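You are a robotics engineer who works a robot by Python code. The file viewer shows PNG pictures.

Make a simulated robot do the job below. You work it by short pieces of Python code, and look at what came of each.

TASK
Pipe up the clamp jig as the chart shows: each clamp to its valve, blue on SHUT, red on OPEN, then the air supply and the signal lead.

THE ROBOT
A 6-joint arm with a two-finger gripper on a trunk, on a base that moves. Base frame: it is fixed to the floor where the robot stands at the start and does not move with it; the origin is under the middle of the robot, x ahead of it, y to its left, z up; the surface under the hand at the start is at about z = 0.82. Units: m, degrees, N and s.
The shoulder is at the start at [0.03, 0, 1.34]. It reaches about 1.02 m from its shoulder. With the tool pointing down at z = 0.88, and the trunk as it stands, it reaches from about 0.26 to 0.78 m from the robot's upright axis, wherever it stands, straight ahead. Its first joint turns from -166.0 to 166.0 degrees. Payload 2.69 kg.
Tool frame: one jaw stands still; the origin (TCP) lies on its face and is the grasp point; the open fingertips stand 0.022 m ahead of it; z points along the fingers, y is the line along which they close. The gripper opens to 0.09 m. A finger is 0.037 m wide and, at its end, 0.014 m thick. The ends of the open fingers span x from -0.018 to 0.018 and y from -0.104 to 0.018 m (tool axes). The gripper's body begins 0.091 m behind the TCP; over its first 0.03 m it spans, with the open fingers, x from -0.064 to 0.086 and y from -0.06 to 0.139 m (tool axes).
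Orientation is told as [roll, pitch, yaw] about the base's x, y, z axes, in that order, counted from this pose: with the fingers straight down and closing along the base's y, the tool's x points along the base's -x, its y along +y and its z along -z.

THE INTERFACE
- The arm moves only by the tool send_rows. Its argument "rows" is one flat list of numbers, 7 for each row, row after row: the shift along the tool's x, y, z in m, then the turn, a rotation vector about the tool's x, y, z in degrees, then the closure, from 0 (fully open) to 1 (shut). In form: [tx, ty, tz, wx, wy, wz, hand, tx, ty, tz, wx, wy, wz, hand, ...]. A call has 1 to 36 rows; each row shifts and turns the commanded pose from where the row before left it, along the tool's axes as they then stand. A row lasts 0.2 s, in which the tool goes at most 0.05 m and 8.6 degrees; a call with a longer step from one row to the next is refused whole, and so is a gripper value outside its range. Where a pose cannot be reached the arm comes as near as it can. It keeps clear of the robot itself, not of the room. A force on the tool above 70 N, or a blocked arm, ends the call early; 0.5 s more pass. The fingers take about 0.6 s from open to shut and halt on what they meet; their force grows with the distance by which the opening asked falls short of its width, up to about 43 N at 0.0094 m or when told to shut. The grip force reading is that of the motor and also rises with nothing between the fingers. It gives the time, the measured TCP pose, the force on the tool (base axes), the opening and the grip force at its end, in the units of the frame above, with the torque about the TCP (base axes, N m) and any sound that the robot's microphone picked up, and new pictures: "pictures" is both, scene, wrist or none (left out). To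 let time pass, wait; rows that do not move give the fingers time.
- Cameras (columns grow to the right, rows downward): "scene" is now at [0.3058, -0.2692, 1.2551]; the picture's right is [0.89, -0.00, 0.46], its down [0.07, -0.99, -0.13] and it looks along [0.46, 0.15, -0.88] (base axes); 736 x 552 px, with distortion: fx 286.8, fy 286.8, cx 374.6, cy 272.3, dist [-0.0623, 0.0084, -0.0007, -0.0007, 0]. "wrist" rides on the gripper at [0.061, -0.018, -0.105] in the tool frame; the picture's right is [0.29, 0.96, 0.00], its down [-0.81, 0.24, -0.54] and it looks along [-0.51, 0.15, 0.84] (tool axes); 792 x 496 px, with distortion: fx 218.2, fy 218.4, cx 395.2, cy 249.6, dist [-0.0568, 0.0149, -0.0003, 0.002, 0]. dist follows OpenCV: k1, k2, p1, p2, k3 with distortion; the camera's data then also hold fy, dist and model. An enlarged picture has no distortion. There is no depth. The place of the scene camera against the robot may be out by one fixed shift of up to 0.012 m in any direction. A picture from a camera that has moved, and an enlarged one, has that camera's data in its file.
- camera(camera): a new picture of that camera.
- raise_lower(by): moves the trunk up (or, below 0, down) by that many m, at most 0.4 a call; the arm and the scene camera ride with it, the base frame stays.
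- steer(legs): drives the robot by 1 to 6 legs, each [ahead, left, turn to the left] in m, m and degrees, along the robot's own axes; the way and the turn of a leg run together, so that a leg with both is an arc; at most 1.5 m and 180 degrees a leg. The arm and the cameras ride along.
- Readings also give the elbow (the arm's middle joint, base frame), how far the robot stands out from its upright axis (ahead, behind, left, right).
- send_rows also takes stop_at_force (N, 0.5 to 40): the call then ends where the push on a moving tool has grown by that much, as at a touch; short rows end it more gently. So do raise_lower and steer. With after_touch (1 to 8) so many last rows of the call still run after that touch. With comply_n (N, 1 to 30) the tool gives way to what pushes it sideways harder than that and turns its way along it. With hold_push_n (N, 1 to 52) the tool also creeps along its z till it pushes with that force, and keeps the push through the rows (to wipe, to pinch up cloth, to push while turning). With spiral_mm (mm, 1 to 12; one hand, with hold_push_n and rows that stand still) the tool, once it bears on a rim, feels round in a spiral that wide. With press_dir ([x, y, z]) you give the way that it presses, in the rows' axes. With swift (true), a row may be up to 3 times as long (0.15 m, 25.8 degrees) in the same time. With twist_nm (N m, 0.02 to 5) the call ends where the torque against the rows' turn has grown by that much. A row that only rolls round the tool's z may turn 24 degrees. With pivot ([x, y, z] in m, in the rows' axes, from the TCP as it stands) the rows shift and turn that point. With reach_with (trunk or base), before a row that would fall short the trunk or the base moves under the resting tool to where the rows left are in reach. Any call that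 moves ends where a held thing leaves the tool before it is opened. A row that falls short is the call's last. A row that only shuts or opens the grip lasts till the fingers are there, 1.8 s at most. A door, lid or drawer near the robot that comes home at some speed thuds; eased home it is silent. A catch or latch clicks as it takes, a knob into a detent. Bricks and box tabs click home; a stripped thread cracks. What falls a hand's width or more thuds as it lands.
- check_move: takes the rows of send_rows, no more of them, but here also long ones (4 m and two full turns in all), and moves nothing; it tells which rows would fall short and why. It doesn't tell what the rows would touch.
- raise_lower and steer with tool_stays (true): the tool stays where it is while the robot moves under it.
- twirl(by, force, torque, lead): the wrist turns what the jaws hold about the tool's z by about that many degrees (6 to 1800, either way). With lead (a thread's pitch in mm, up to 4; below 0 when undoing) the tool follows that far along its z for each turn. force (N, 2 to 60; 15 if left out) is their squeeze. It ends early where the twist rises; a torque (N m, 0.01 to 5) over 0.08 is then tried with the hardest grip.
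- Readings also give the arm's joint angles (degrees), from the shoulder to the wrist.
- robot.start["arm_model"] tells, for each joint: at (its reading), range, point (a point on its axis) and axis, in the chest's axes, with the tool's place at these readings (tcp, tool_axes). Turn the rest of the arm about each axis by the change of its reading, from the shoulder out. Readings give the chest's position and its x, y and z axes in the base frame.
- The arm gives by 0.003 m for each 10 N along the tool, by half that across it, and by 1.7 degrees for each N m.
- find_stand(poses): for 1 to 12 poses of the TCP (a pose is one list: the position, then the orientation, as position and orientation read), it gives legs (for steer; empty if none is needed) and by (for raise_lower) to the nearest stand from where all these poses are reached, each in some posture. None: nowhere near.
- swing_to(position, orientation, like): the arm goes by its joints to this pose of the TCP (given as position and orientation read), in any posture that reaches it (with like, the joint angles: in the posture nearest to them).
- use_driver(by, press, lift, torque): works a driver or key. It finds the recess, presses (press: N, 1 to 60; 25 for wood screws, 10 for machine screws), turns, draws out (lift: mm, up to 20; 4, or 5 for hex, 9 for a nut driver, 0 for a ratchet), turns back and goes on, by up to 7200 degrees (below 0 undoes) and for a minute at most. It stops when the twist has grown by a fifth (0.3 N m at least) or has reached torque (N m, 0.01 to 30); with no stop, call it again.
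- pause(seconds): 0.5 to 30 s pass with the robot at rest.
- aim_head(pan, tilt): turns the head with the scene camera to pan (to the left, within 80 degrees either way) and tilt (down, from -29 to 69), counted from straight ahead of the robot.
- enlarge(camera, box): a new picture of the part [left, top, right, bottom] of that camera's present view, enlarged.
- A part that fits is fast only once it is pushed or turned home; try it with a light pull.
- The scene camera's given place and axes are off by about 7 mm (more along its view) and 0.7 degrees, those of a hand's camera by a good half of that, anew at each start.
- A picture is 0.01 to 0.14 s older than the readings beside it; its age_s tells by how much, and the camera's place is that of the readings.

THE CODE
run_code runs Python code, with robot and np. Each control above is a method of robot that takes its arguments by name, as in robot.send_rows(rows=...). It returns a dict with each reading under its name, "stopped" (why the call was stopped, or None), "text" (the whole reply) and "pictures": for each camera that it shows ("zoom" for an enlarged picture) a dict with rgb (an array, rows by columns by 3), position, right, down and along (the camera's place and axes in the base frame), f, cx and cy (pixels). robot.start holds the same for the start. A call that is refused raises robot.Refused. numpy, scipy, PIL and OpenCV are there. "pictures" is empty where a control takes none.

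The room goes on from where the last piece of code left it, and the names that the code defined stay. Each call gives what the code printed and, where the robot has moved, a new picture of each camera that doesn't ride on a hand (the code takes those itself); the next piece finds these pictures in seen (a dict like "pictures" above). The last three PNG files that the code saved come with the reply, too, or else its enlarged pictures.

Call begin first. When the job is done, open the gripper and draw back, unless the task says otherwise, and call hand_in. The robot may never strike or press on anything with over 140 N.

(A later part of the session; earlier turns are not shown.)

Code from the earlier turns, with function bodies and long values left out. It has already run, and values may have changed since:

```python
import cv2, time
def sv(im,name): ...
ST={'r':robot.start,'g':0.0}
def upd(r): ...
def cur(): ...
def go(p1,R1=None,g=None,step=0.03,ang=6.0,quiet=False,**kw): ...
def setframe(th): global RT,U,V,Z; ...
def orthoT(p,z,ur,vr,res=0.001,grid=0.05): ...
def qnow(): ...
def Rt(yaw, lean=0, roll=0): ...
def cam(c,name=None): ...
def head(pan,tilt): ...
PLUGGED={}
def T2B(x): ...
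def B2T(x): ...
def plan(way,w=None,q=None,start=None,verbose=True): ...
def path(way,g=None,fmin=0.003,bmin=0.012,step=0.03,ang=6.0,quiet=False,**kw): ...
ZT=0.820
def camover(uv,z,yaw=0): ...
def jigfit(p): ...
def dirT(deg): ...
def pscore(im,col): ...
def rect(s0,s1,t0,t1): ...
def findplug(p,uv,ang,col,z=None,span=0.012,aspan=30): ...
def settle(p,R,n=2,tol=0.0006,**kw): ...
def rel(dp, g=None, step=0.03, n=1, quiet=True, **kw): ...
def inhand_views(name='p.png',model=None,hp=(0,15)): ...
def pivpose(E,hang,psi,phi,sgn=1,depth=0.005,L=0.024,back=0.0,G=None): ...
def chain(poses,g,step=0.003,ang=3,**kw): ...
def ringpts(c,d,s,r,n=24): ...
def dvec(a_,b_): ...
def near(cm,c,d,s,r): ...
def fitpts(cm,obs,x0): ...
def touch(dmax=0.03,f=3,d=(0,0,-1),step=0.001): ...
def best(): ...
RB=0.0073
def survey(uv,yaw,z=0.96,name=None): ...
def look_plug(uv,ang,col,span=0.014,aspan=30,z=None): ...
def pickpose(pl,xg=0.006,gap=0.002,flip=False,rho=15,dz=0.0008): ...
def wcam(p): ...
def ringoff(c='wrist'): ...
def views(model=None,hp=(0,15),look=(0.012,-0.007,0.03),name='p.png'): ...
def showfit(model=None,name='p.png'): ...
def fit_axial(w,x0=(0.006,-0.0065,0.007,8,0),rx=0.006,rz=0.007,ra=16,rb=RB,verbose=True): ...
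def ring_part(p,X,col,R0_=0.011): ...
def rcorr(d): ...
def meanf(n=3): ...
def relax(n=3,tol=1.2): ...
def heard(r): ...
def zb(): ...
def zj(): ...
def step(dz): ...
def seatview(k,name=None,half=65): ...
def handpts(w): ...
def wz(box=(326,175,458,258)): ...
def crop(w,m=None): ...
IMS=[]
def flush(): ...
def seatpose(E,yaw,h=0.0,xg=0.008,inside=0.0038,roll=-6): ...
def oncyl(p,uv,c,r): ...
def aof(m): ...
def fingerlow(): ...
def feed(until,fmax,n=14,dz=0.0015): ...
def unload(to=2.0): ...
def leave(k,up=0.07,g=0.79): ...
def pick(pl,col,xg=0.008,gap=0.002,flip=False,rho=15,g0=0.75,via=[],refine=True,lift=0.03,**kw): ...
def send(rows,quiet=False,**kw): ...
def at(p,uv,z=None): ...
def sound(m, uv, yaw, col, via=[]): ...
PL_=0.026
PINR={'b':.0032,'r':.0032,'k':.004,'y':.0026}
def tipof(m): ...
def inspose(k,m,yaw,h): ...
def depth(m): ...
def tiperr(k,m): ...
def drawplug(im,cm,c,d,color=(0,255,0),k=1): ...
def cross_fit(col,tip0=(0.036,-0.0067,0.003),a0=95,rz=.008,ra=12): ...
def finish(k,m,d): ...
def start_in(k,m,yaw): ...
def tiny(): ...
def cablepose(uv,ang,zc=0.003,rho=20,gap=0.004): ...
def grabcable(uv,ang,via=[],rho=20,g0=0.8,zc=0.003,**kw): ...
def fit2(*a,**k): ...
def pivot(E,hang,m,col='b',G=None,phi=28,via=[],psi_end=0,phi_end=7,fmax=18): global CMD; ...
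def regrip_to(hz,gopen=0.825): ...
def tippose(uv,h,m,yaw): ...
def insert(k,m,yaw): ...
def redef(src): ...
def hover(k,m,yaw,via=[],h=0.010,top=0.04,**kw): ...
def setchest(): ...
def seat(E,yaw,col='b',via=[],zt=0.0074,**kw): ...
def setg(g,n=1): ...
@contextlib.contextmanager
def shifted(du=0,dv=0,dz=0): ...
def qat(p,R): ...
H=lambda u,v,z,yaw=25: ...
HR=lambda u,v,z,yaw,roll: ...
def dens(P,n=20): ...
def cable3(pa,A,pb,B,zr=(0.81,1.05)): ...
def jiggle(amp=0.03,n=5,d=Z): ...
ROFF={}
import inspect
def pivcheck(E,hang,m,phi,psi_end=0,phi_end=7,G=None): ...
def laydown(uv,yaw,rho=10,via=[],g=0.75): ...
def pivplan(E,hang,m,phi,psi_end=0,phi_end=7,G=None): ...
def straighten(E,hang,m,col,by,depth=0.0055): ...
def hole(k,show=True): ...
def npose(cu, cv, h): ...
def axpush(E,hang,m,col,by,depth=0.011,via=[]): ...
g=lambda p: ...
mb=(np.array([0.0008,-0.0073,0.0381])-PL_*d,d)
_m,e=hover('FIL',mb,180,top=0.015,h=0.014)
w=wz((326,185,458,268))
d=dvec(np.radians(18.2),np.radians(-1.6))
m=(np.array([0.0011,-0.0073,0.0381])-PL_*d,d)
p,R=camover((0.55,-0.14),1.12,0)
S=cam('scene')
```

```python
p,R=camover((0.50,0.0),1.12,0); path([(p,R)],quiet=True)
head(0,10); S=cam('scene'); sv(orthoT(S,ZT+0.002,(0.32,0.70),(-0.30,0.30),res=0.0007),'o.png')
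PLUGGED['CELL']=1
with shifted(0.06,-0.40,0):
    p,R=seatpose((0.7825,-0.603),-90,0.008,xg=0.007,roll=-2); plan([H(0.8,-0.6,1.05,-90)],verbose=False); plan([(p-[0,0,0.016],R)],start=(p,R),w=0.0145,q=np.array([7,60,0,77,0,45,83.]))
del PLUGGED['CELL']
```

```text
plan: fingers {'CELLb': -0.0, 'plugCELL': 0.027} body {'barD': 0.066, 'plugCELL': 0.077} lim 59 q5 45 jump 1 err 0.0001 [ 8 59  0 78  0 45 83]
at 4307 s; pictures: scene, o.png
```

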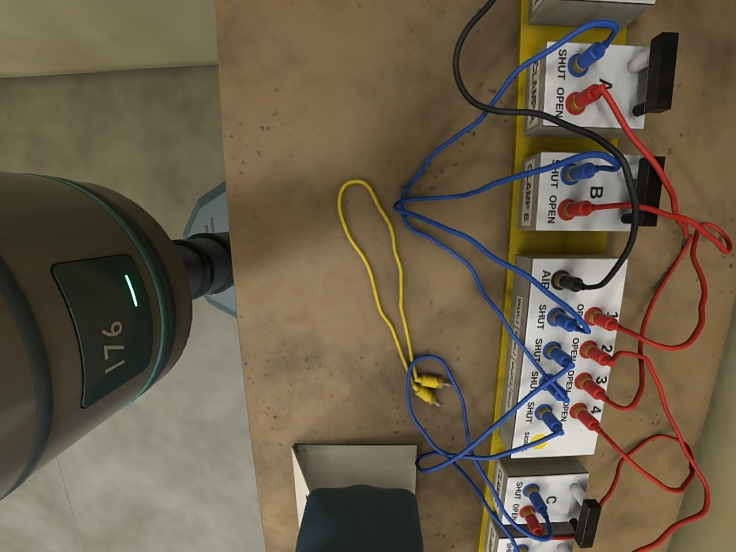

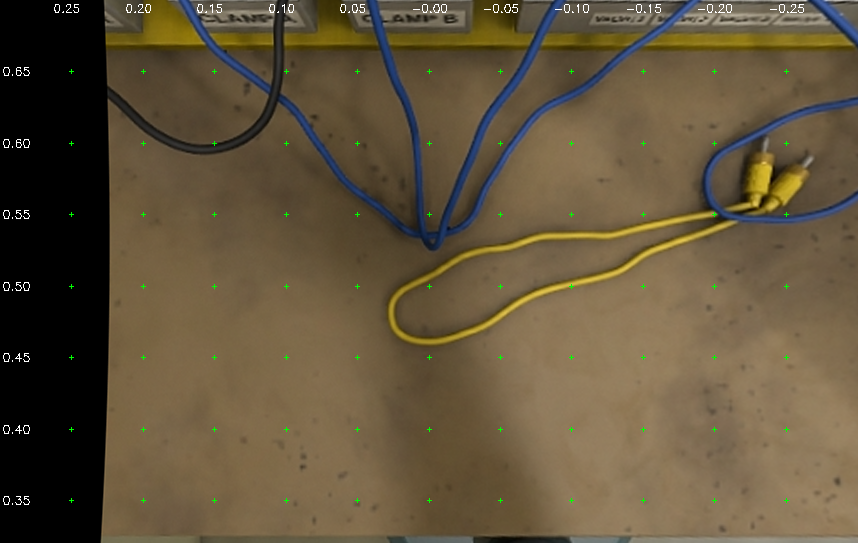

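```python
head(0,0)
Rd=Rt(178,0,0)
dp=lambda u,v,h: (T2B((u,v,ZT+h))-Rd@np.array([0,0.005,0.0225]),Rd)
way=[H(0.52,-0.04,1.10,90),dp(0.489,-0.012,0.15),dp(0.489,-0.012,0.02)]
plan(way+[dp(0.489,-0.012,0.001),dp(0.44,0.16,0.001)],w=0.025)
path(way,g=0.75,step=0.02,quiet=True); IMS.append(cam('wrist')['rgb'][50:400,200:600]); flush()
```

```text
plan: fingers {'table': 0.001, 'plate': 0.152} body {'table': 0.068, 'Bb': 0.123} lim 10 q5 8 jump 5 err 0.0001 [ -39   49    0  118    0   13 -139]
at 4318 s; pictures: scene, p.png
```

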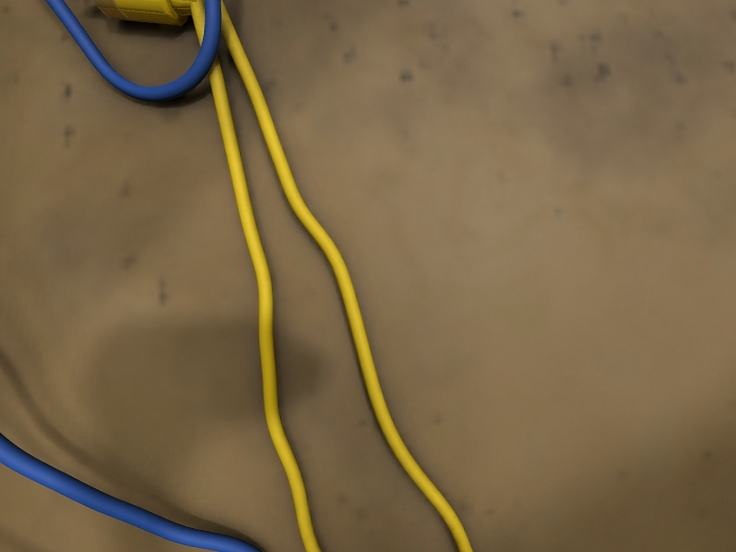

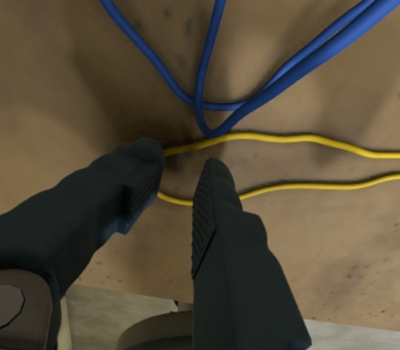

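```python
upd(robot.steer(legs=[[-0.06,0,0]],tool_stays=True)); setchest()
plan([dp(0.489,-0.012,0.001),dp(0.44,0.16,0.001)],w=0.025)
go(*dp(0.489,-0.012,0.008),step=0.004,quiet=True,stop_at_force=3)
r=rel([0,0,-0.013],step=0.001,stop_at_force=2); print(bool(r['stopped']),B2T(cur()[0])-B2T(dp(0.489,-0.012,0)[0]))
d=T2B((0.44,0.16,0))-T2B((0.489,-0.012,0))
for i in range(3):
    r=rel(d/3,step=0.006,hold_push_n=1.5); print(r['stopped'],r['force'],B2T(cur()[0]).round(4)); IMS.append(cam('scene')['rgb'][:,200:560]); assert not r['stopped']
flush(); W=cam('wrist','w.png')
```

```text
base [-0.005 -0.126] -12.9
plan: fingers {'table': 0.001, 'plate': 0.152} body {'table': 0.068, 'Bb': 0.123} lim 7 q5 15 jump 2 err 0.0001 [ -35   51    0  110    0   19 -143]
True [-0.0018 -0.0011 -0.0003]
None [-0.7, -0.6, 1.3] [0.4715 0.0512 0.8413]
None [-0.7, 0.0, 0.3] [0.4553 0.1083 0.8406]
None [0.1, -0.9, -0.5] [0.4386 0.165  0.8416]
at 4331 s; pictures: scene, p.png, w.png
```

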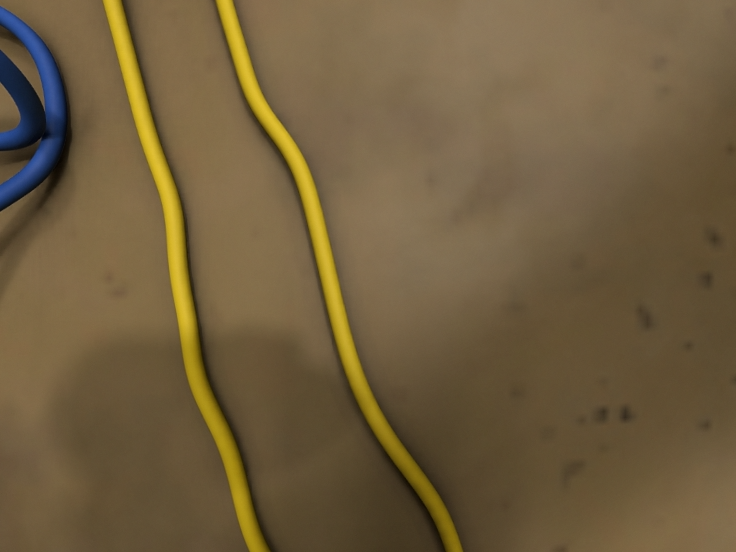

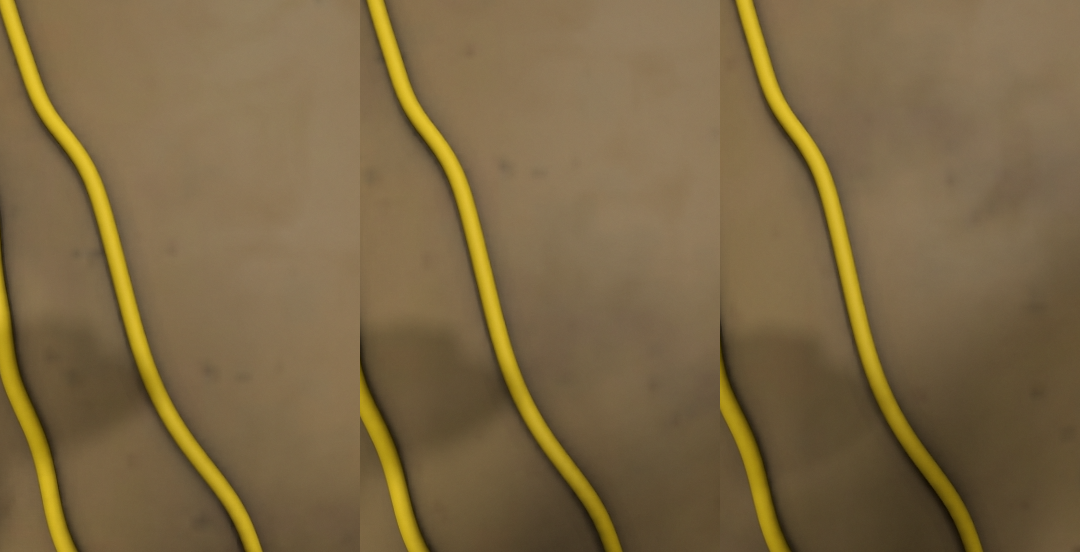

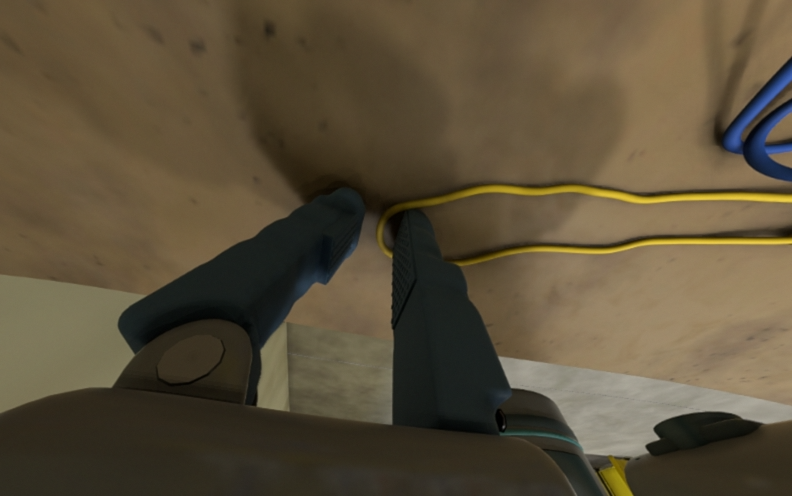

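```python
rel(-0.006*V+[0,0,0.004],step=0.003); rel([0,0,0.10],step=0.015)
p,R=camover((0.50,-0.06),1.06,90)
path([H(0.48,0.05,1.05,150),(p,R)],step=0.025,quiet=True)
head(0,0); S=cam('scene'); sv(orthoT(S,ZT+0.005,(0.38,0.66),(-0.25,0.2),res=0.0005,grid=0.025),'o.png')
```

```text
at 4340 s; pictures: scene, o.png
```

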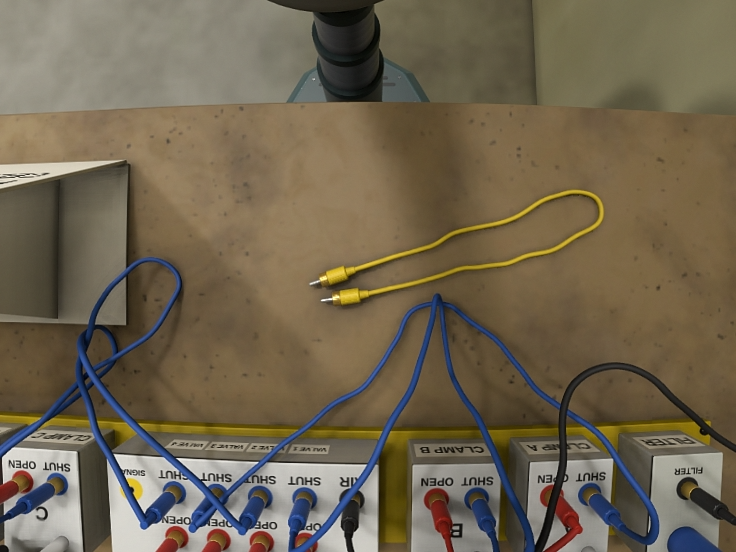

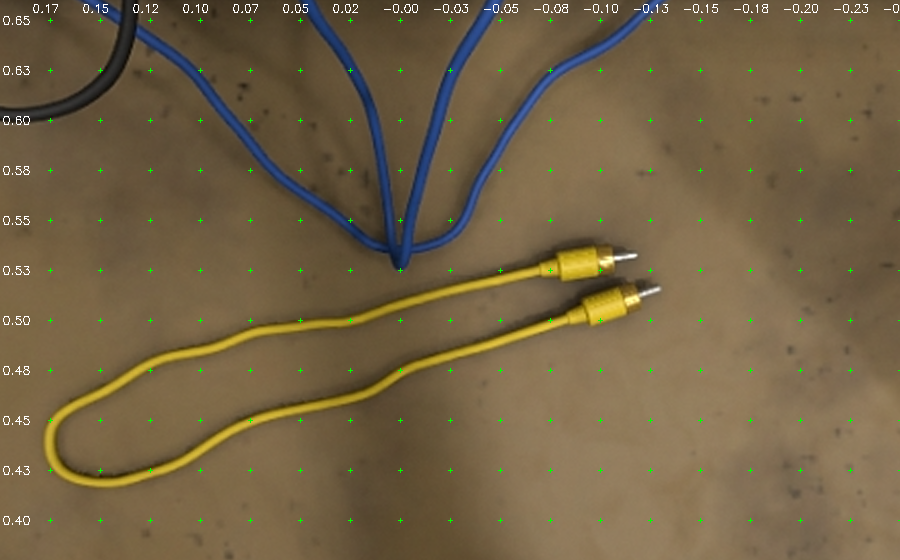

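```python
pa=look_plug((0.5095,-0.106),-76,'y',span=0.004,aspan=10); pb=look_plug((0.529,-0.093),-83,'y',span=0.004,aspan=10)
for q in (pa,pb): print({k:v for k,v in q.items() if k!='im'}); IMS.append(cv2.resize(q['im'],(349,349)))
Rs=Rt(99,0,0); y=Rs[:,1]
c=T2B((*pb['uv'],ZT))+dirT(pb['ang'])*0.010+y*(RB+0.001)
sp=lambda dy,h:(c+y*dy+[0,0,h+0.0225],Rs)
plan([sp(0,0.08),sp(0,0.02),sp(0,0.002),sp(0.035,0.002)],w=0.063)
path([sp(0,0.08),sp(0,0.022)],g=0.3,step=0.015,quiet=True); IMS.append(crop(wz((316,160,468,255)))); flush()
```

```text
{'uv': array([ 0.5087, -0.1056]), 'ang': -70.58278385337195, 'score': np.float64(0.7375115752220154), 'z': 0.828}
{'uv': array([ 0.529 , -0.0925]), 'ang': -81.29282851963174, 'score': np.float64(0.7787752747535706), 'z': 0.828}
plan: fingers {'table': 0.002, 'plate': 0.062} body {'table': 0.068, 'Vb': 0.118} lim 30 q5 14 jump 2 err 0.0001 [ -2  49   0 117   1  14 -98]
at 4344 s; pictures: scene, p.png
```

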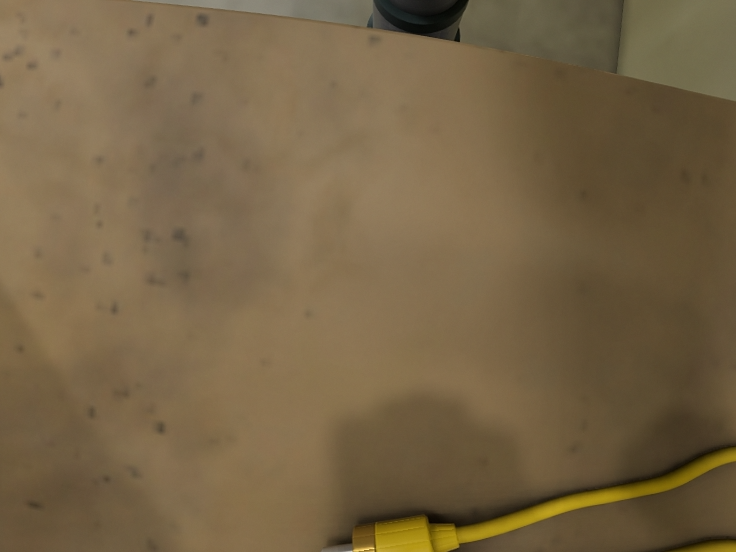

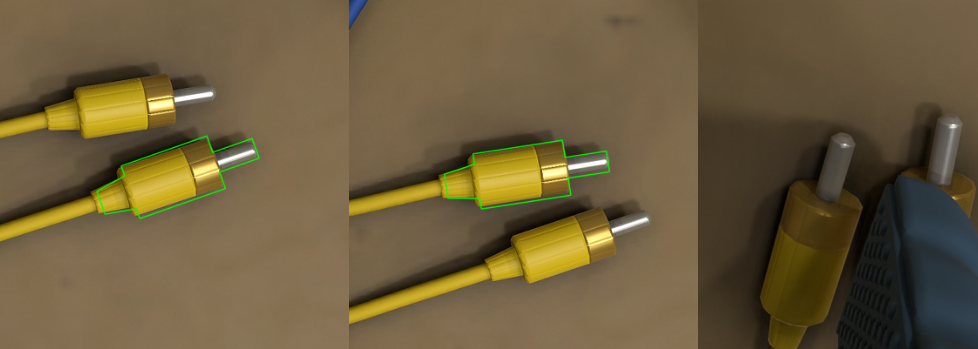

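```python
e=sp(0,0.016)[0]-cur()[0]; rel(e,n=2)
r=rel([0,0,-0.018],step=0.001,stop_at_force=2.5); h=cur()[0][2]-ZT-0.0225; print(bool(r['stopped']),h,r['force']); IMS.append(crop(wz((316,160,468,255))))
if h>0.003:
    rel(y*0.006+[0,0,0.0005],step=0.002); r=rel([0,0,-0.012],step=0.001,stop_at_force=2.5); h=cur()[0][2]-ZT-0.0225; print(bool(r['stopped']),h,r['force'])
rel([0,0,0.0015]); r=rel(y*0.033,step=0.003,stop_at_force=5); print(r['stopped']); IMS.append(crop(wz((316,160,468,255))))
rel(-y*0.003+[0,0,0.03],step=0.006); rel([0,0,0.06],step=0.015); flush(); head(0,10)
```

```text
True 0.012500000000000032 [-1.0, 0.4, 1.5]
True 0.013000000000000088 [0.3, -0.2, 1.2]
None
at 4355 s; pictures: scene, p.png
```

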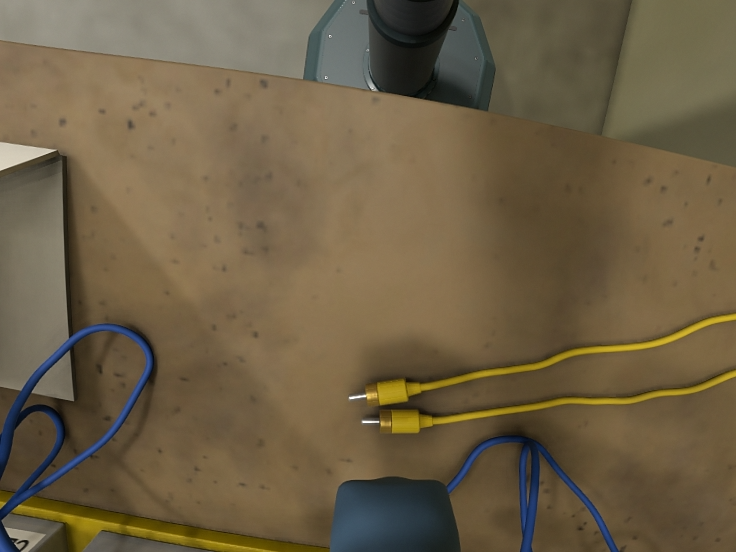

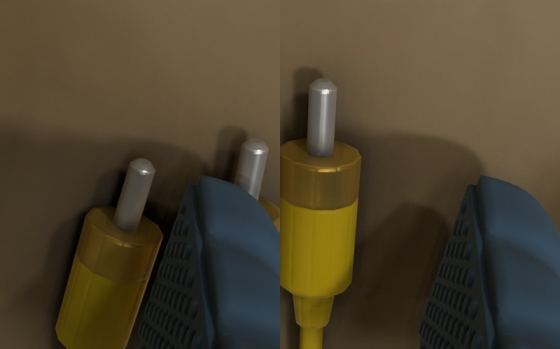

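```python
S=cam('scene'); sv(orthoT(S,ZT+0.003,(0.46,0.56),(-0.14,0.0),res=0.0002,grid=0.01),'o.png')
Rs=Rt(104,0,0); y=Rs[:,1]; x=Rs[:,0]
c=T2B((0.5135,-0.048,ZT))
sp=lambda dx,dy,h:(c+x*dx+y*dy+[0,0,h+0.0225],Rs)
path([sp(0,0,0.06),sp(0,0,0.012)],g=0.3,step=0.012,quiet=True); e=sp(0,0,0.008)[0]-cur()[0]; rel(e,n=2)
r=rel([0,0,-0.013],step=0.001,stop_at_force=2.5); h=cur()[0][2]-ZT-0.0225; print(bool(r['stopped']),h); IMS.append(cam('wrist')['rgb'][120:400,250:550])
if h<0.0015:
    rel([0,0,0.0008])
    for d in (y*0.017,x*0.05+y*0.002,y*0.024):
        r=rel(d,step=0.003,stop_at_force=5); print(r['stopped']); IMS.append(cam('wrist')['rgb'][120:400,250:550])
rel(-y*0.003+[0,0,0.03],step=0.006); rel([0,0,0.06],step=0.015); flush()
```

```text
True -0.0013000000000000025
None
None
None
at 4373 s; pictures: scene, o.png, p.png
```

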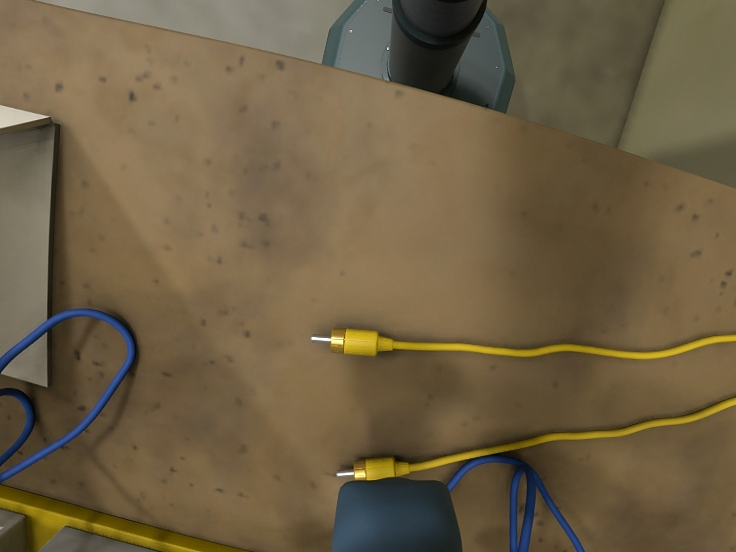

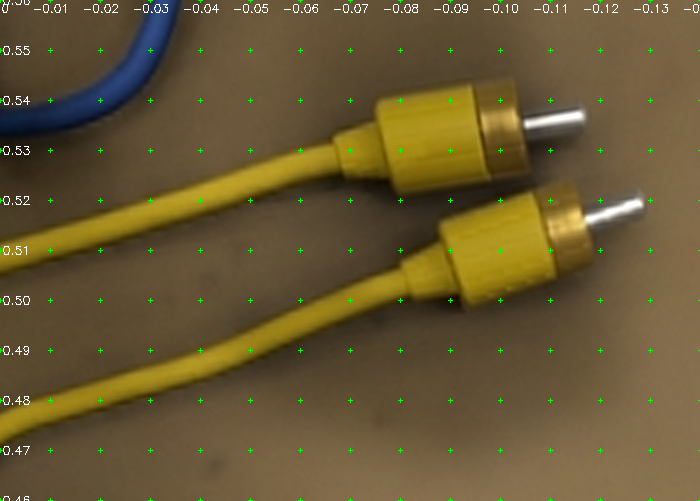

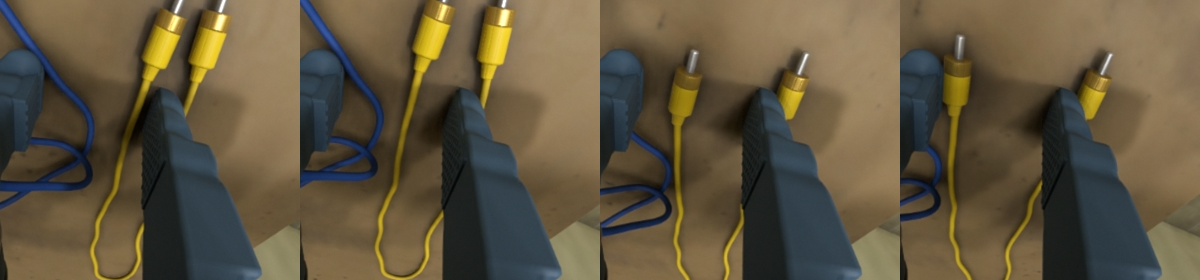

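```python
S=cam('scene'); a=at(S,(393,345)); b=at(S,(312,338)); print(a,b); ang=np.degrees(np.arctan2(*(b-a)[::-1]))
pl=look_plug((a+b)/2,ang,'y',span=0.004,aspan=10); print({k:v for k,v in pl.items() if k!='im'})
head(0,0)
pick(pl,'y',xg=0.007,rho=10,g0=0.75); flush(); print(qnow())
```

```text
[ 0.4655 -0.1081] [ 0.4732 -0.1555]
{'uv': array([ 0.4691, -0.1315]), 'ang': -80.71978921151612, 'score': np.float64(0.748779296875), 'z': 0.828}
plan: fingers {'table': 0.002, 'Vb': 0.139} body {'table': 0.085, 'chart': 0.118} lim 31 q5 25 jump 2 err 0.0000 [ -1  50   0 115  -3  25 -96]
wrist re-find: side -0.1 along 0.5 ang 1.5 score 0.57
touch height over the bench 0.0008
width 0.0111 0.0111 41.8
[ -0.8  45.9   0.  116.5  -3.   27.5 -95.7]
at 4384 s; pictures: scene, p.png
```

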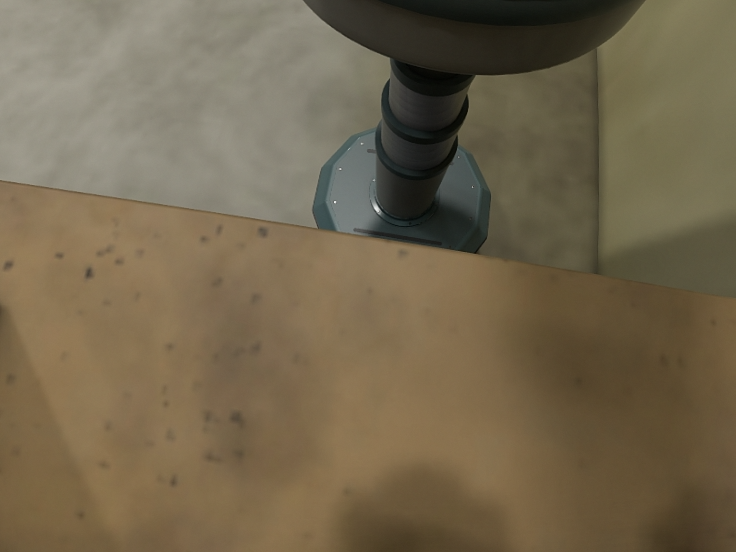

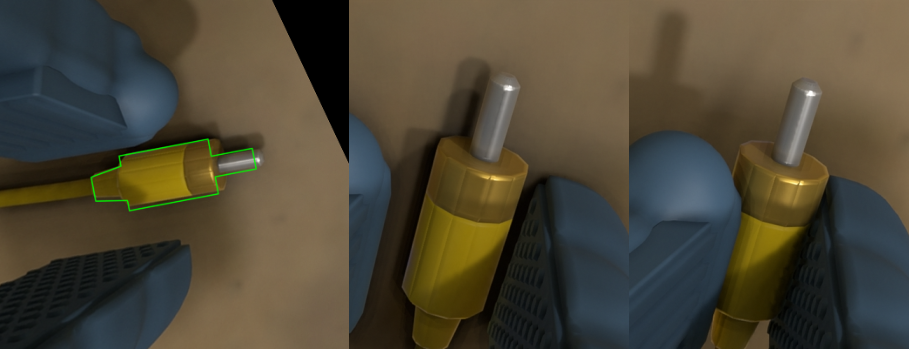

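```python
head(0,25)
path([HR(0.47,-0.09,0.98,97,5),H(0.48,-0.05,1.12,90),H(0.49,-0.05,1.25,90)],step=0.015,quiet=True); IMS.append(cam('scene')['rgb'][:,100:700]); print(ST['r']['chest position'],ST['r']['width'])
upd(robot.raise_lower(by=float(1.45-ST['r']['chest position'][2]))); print(B2T(cur()[0]),ST['r']['width']); IMS.append(cam('scene')['rgb'][:,100:700]); flush()
```

```text
[-0.0278, -0.124, 1.199] 0.0111
[ 0.4915 -0.0497  1.5025] 0.0111
at 4395 s; pictures: scene, p.png
```

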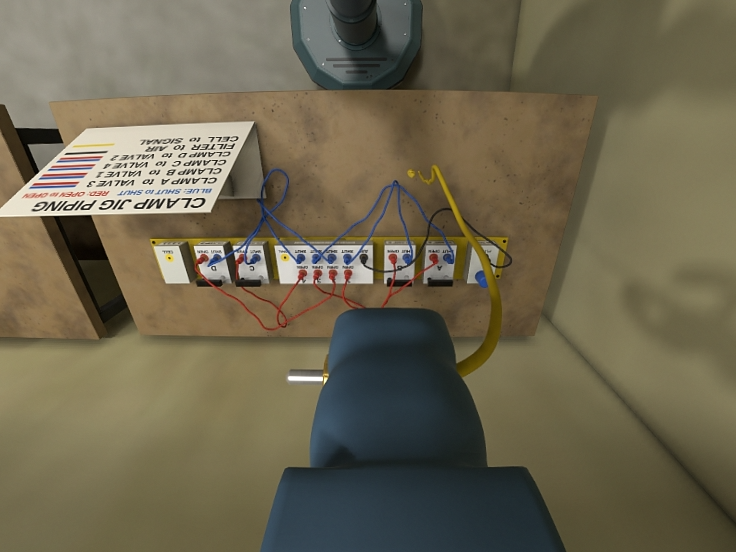

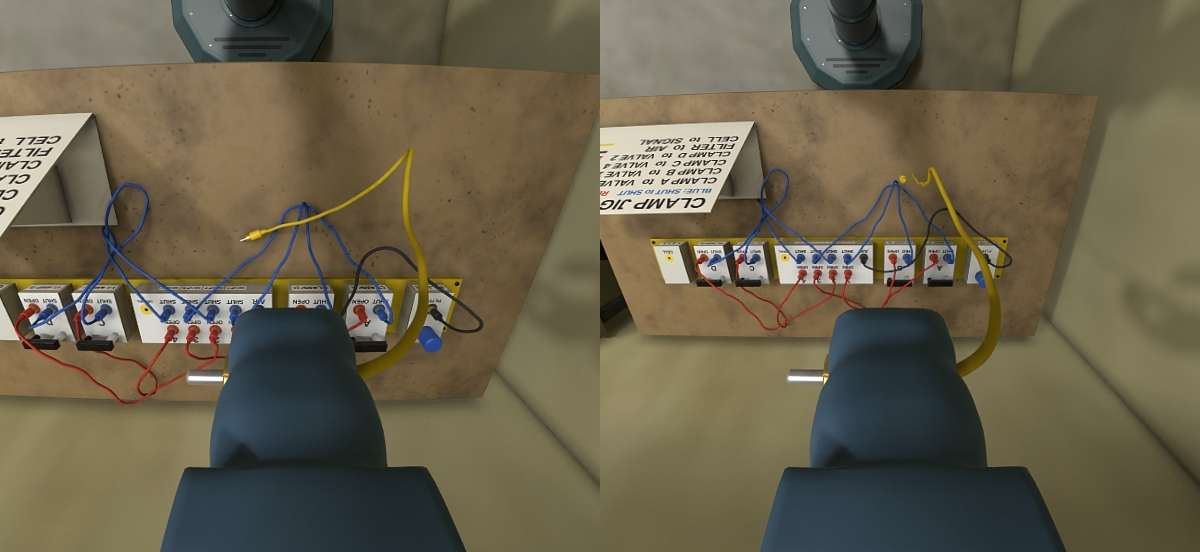

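```python
path([H(0.50,-0.08,1.57,0),H(0.52,-0.10,1.58,-90),HR(0.55,-0.10,1.66,-90,25),HR(0.64,-0.09,1.69,-90,45),HR(0.735,-0.086,1.69,-90,50)],step=0.015,ang=5)
upd(robot.steer(legs=[[0.122,-0.404,0]])); setchest(); print(B2T(cur()[0]),ST['r']['width'])
path([HR(0.865,-0.49,1.68,-90,50)],step=0.01,quiet=True)
upd(robot.pause(seconds=4)); W=cam('wrist','w.png')
```

```text
plan: fingers {'wall': 0.263, 'chart': 0.485} body {'wall': 0.271, 'lwall': 0.502} lim 34 q5 37 jump 5 err 0.0001 [-4 16  0 78 -5 37 97]
clock: 4411.7 | position: [0.6963, -0.2448, 1.6912] | orientation: [50.0, -0.1, -102.6] | force: [0.1, 0.1, -0.7] | wrist_torque: [0.0, -0.02, 0.01] | width: 0.0111 | gripper_force: 41.1 | joint angles: [-4.6, 15.1, 0.0, 78.4, -5.9, 36.6, 97.4] | joints allow a turn about the tool's z of: [70.0, -270.0] | stops so far: 1, the hardest at 102 N
base [ 0.124 -0.534] -12.5
[ 0.8583 -0.4932  1.6903] 0.0111
at 4420 s; pictures: scene, w.png
```

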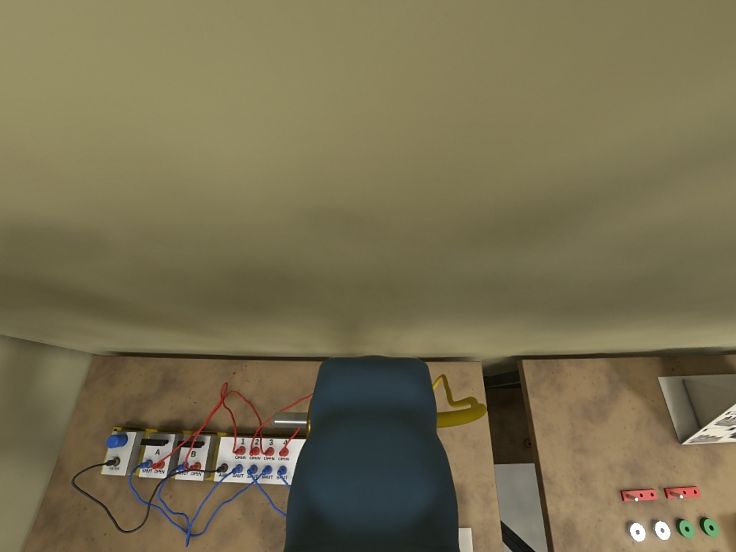

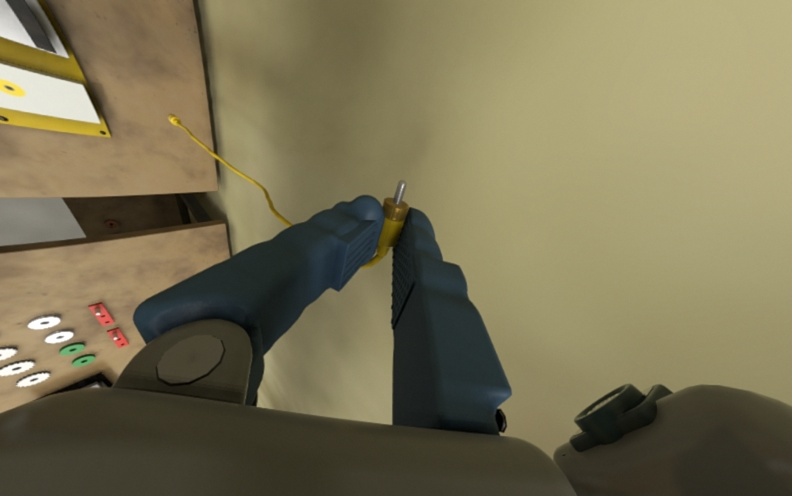

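```python
head(0,30)
upd(robot.raise_lower(by=-0.255)); IMS.append(cam('wrist')['rgb'][:330,:400])
for wp in [HR(0.86,-0.52,1.375,-90,42),HR(0.86,-0.65,1.28,-90,35),HR(0.85,-0.71,1.14,-90,28)]:
    path([wp],step=0.01,quiet=True); IMS.append(cam('wrist')['rgb'][:330,50:450])
flush()
```

```text
at 4435 s; pictures: scene, p.png
```

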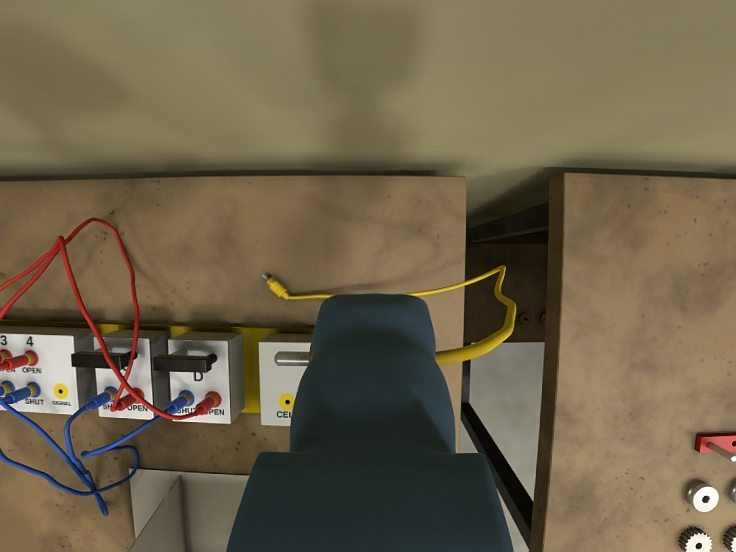

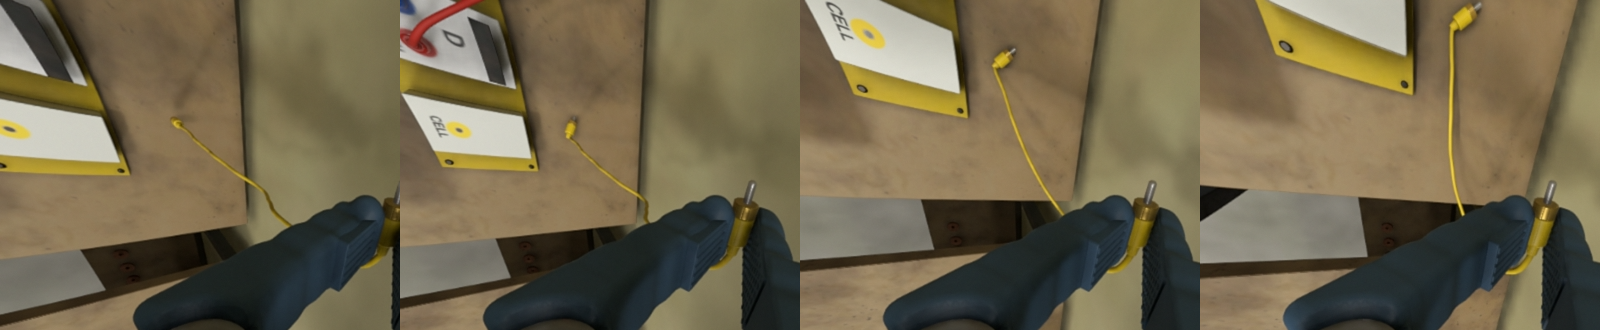

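```python
for wp in [HR(0.825,-0.64,1.04,-90,12),HR(0.81,-0.55,0.975,-90,0),H(0.79,-0.615,0.94,-90)]:
    path([wp],step=0.012,quiet=True); IMS.append(cam('wrist')['rgb'][50:400,200:600])
m=cross_fit('y',tip0=(0.034,-0.006,0.0145),a0=90,rz=0.005,ra=12); print(m,ST['r']['width']); flush(); head(-20,15)
```

```text
in hand: middle [ 7.4 -6.7 13.5] a 90.6 b -0.3 tip [33.4 -6.8 13.2] score 0.79
(array([ 0.0074, -0.0067,  0.0135]), array([ 0.9999, -0.0046, -0.0099])) 0.0111
Traceback (most recent call last):
  File "code355", line 3, in <module>
    m=cross_fit('y',tip0=(0.034,-0.006,0.0145),a0=90,rz=0.005,ra=12); print(m,ST['r']['width']); flush(); head(-20,15)
                                                                                                 ~~~~~^^
  File "code74", line 9, in flush
    if IMS: sv(np.hstack(IMS),'p.png'); IMS.clear()
               ~~~~~~~~~^^^^^
ValueError: all the input array dimensions except for the concatenation axis must match exactly, but along dimension 0, the array at index 0 has size 350 and the array at index 3 has size 349
at 4445 s; pictures: scene, 4591_zoom.png, 4593_zoom.png
```

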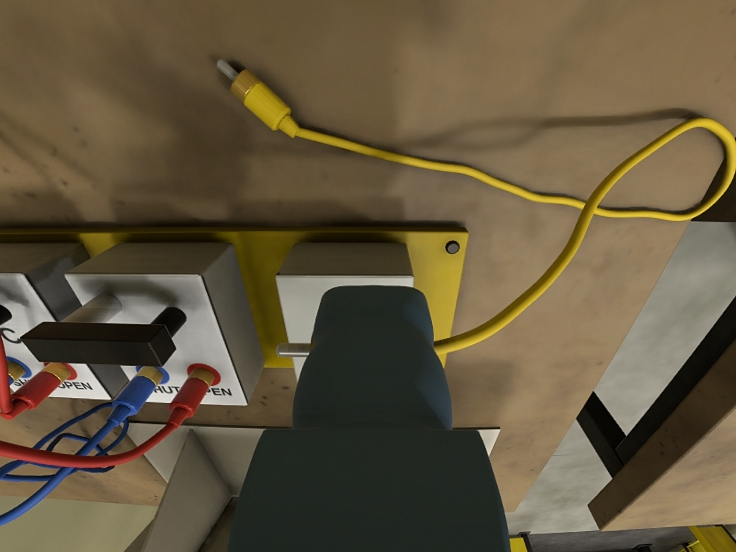

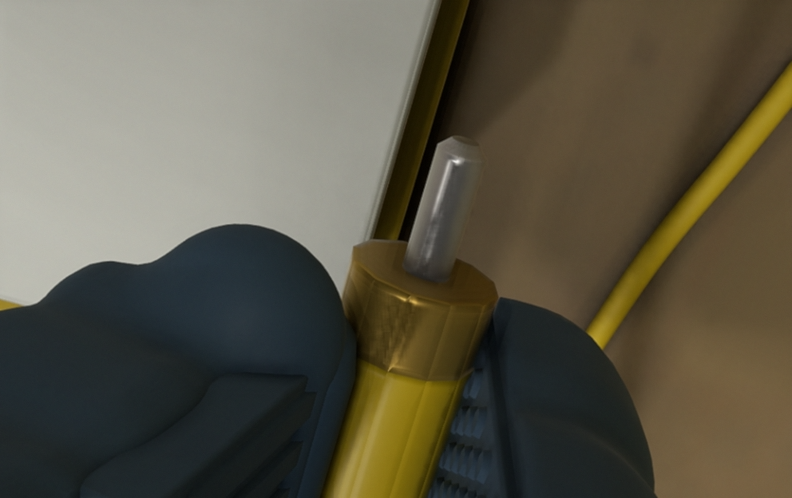

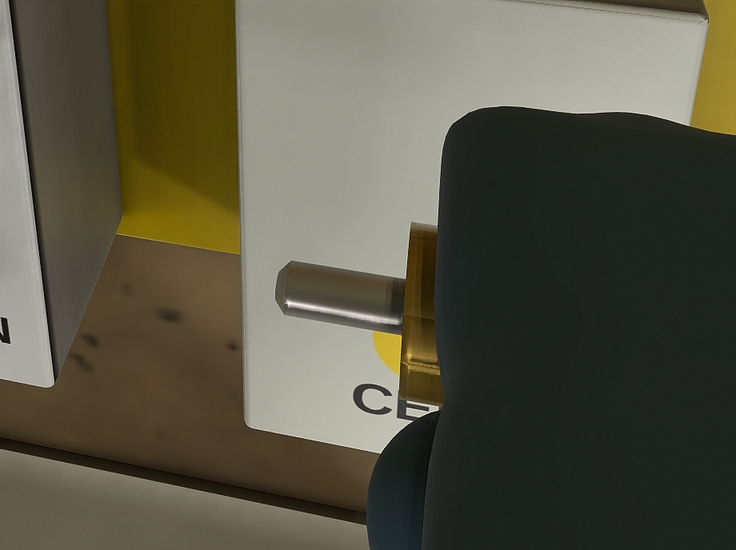

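```python
IMS.clear()
def flush():
    if IMS:
        h=max(i.shape[0] for i in IMS); sv(np.hstack([np.pad(i,((0,h-i.shape[0]),(0,0),(0,0))) for i in IMS]),'p.png'); IMS.clear()
head(0,0)
m=seat((0.7825,-0.603),-90,'y',top=0.025,xg=0.007,roll=-2); print(m); flush()
```

```text
plan: fingers {'CELLb': -0.0, 'plate': 0.032} body {'barD': 0.066, 'wall': 0.079} lim 60 q5 44 jump 1 err 0.0001 [ 7 58  0 80  0 44 83]
seat: contact at plug depth 14.9 mm side err [-0.2  2.2]
[g1.000 zc 14.9 F 1 w 11.1 N 41] [g1.000 zc 14.8 F 5 w 11.1 N 41] [g1.000 zc 14.8 F 7 w 11.1 N 40] [g0.866 zc 10.1 F -0 w 14.0 N 11] [g0.866 zc 7.7 F 1 w 14.0 N 10] [g0.866 zc 7.1 F 6 w 14.0 N 10]
width 0.0133 39.6
in hand: middle [13.4 -6.8  4.6] a 103.1 b -0.0 tip [38.7 -6.8 -1.3] score 0.59
Traceback (most recent call last):
  File "code356", line 6, in <module>
    m=seat((0.7825,-0.603),-90,'y',top=0.025,xg=0.007,roll=-2); print(m); flush()
RuntimeError: plug slid along
at 4465 s; pictures: scene, p.png
```

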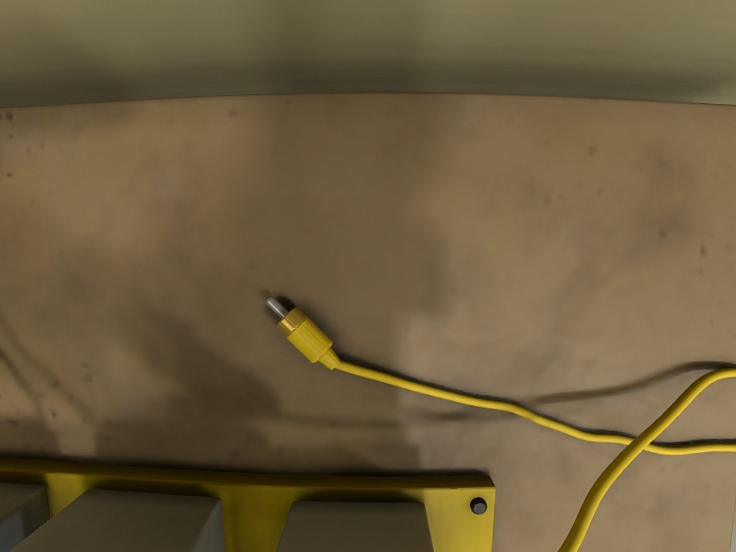

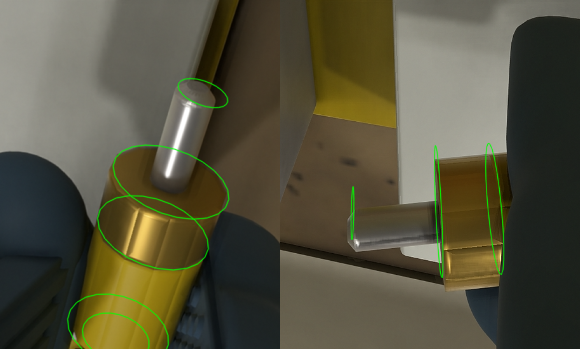

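```python
PINR['y']=0.0022
m=cross_fit('y',tip0=(0.038,-0.0067,-0.003),a0=106,rz=0.004,ra=8); print(m)
m=(np.array([0.0134,-0.0067,0.004]),dvec(np.radians(106),0))
m=pivot((0.73,-0.635),90,m,'y',G=(0.006,0.0058),phi=36,via=[H(0.77,-0.65,0.95,-90)]); print(m); flush()
```

```text
in hand: middle [14.2 -6.6  6.1] a 115.3 b 0.2 tip [37.7 -6.5 -5. ] score 0.71
(array([ 0.0142, -0.0066,  0.0061]), array([ 0.9043,  0.0035, -0.4269]))
plan: fingers {'CELLb': 0.009, 'plate': 0.024} body {'barD': 0.024, 'plugDO': 0.024} lim 36 q5 35 jump 9 err 0.0000 [  8  50   0  94 -12  35  92]
pivot: psi0 69 start err [-0.8 -1.5 -1.7] face met -0.4 mm late 
force 3.3 [-1.9, -3.0, -1.3] 0.0135 15.2
  mid err [-0.7 -1.6  0.7]
force 3.6 [-1.7, -3.3, -0.6] 0.0135 14.6
in hand: middle [ 5.3 -6.9 14. ] a 9.3 b -0.7 tip [ 9.5 -7.2 39.7] score 0.68
0.0135 14.7
(array([ 0.0053, -0.0069,  0.014 ]), array([ 0.1623, -0.0128,  0.9867]))
at 4488 s; pictures: scene, p.png
```

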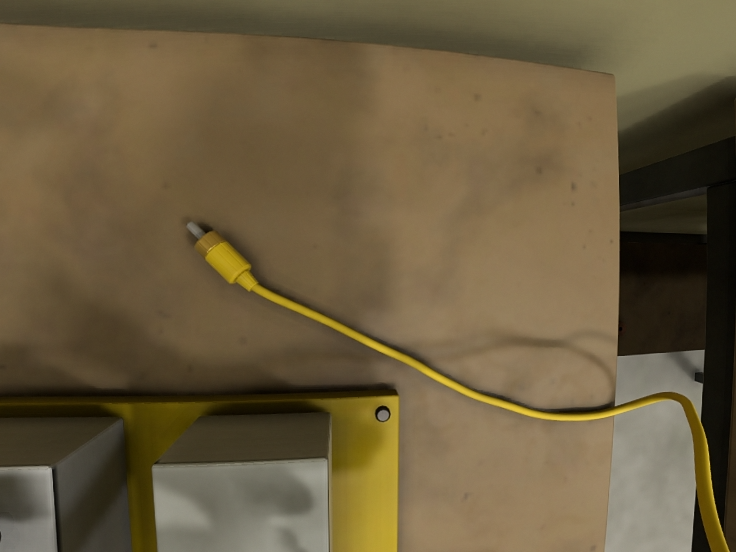

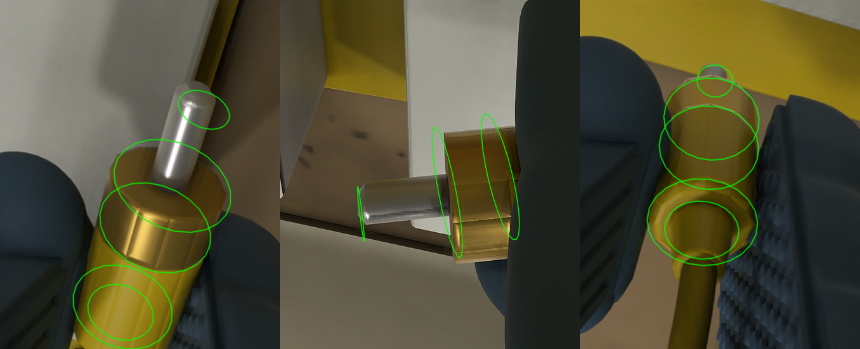

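```python
m=sound(m,(0.762,-0.612),-90,'y',via=[(cur()[0]+[0,0,0.03],cur()[1])]); print(m,tipof(m))
if tipof(m)[2]>0.041: PBG=0.88; m=pushback(m,tipof(m)[2]-0.038,'y'); print(m,tipof(m))
redef(inspect.getsource(hole).replace("np.arange(30,58,1.)","np.arange(24,58,1.)"))
m,e=hover('CELL',m,-90,top=0.012,h=0.014); o,sc=hole('CELL'); print(ROFF['CELL']@RT*1e3 if 'CELL' in ROFF else None); flush(); W=cam('wrist','w.png')
```

```text
tip depth by touch 42.5 finger over box 19.2
in hand: middle [ 3.9 -6.6 17. ] a 11.7 b -0.7 tip [ 9.1 -7.  42.5] score 0.71
(array([ 0.0039, -0.0066,  0.017 ]), array([ 0.2029, -0.0128,  0.9791])) [ 0.0091 -0.007   0.0425]
-0.1:3/13.5 0.0:3/13.5 0.0:6/13.5 0.9:10/13.5 0.9:12/13.5 -0.1:15/13.5 2.2:16/13.5 2.8:15/13.5 4.1:15/13.5 6.0:16/13.5
slid 4.5 0.0134
in hand: middle [ 3.2 -6.5 12.7] a 12.4 b -0.0 tip [ 8.8 -6.5 38.1] score 0.71
(array([ 0.0032, -0.0065,  0.0127]), array([ 0.2139, -0.0003,  0.9768])) [ 0.0088 -0.0065  0.0381]
plan: fingers {'CELLb': 0.008, 'plate': 0.05} body {'plugDO': 0.072, 'barD': 0.073} lim 46 q5 33 jump 1 err 0.0000 [  2  48   0 101 -23  33 108]
in hand: middle [ 3.2 -6.6 12.7] a 12.9 b -0.8 tip [ 9.  -7.  38.1] score 0.73
to socket (u,v,z) mm [  0.4   0.8 -13.6] r 11.0 n 63
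hole off [-1.65 -0.35] r 3.2 score 40
[-1.8232 -0.1101  0.    ]
at 4521 s; pictures: scene, p.png, w.png
```

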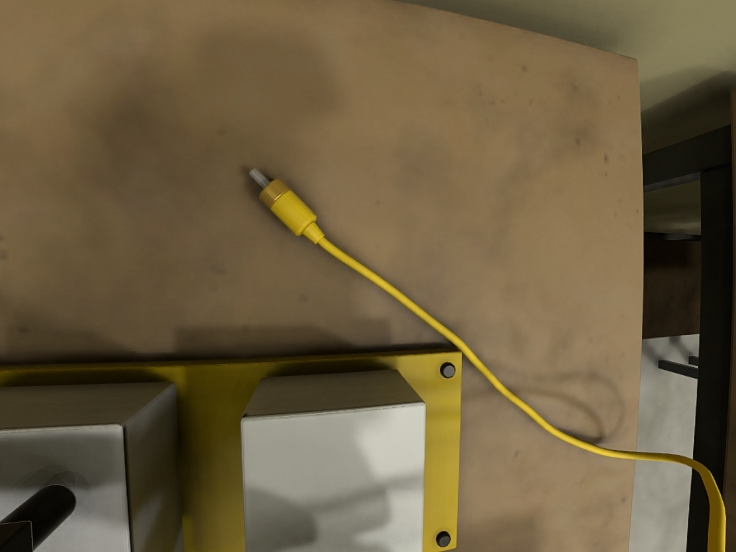

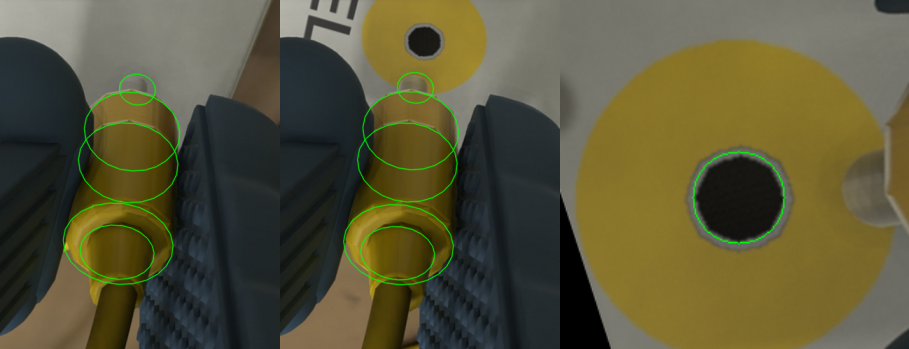

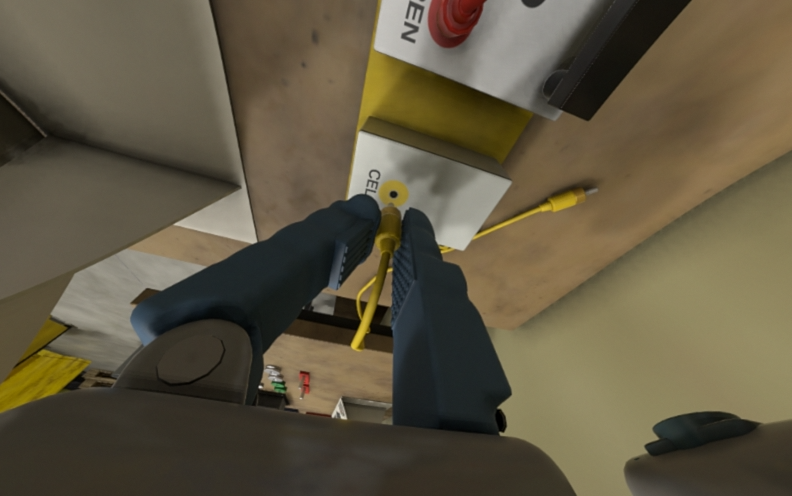

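```python
NMIN=45
try: insert('CELL',m,-90)
finally: NMIN=22
flush()
```

```text
to socket (u,v,z) mm [-3.5 -1.  -4.4] (last ring)
to socket (u,v,z) mm [ 0.5  0.8 -5.2] r 11.0 n 50
to socket (u,v,z) mm [ 1.2  0.1 -6. ] r 11.0 n 49
to socket (u,v,z) mm [-0.8 -0.2 -4.2] (last ring)
43.5:-0(0) 42.5:0(0) 41.1:-0(0) 39.5:-0(0) 36.8:0(1) 36.9:2(3) 35.5:2(3) 34.9:4(1) 32.1:4(1) 32.1:6(2) 31.8:7(1) 30.2:9(1) 29.0:11(1) 27.4:9(4)* 26.8:9(1) 26.4:12(1) 26.3:18(2) ['heard: snap']
depth 12.9 finger over box 1.4
regrip at 27.9 0.0132
27.9:3(1) 27.9:8(2) 27.9:11(2) 27.9:14(3) 27.9:15(1) 27.8:20(2) []
27.8:22(1) []
finger over box 2.9
CELL snap
at 4564 s; pictures: scene, p.png
```

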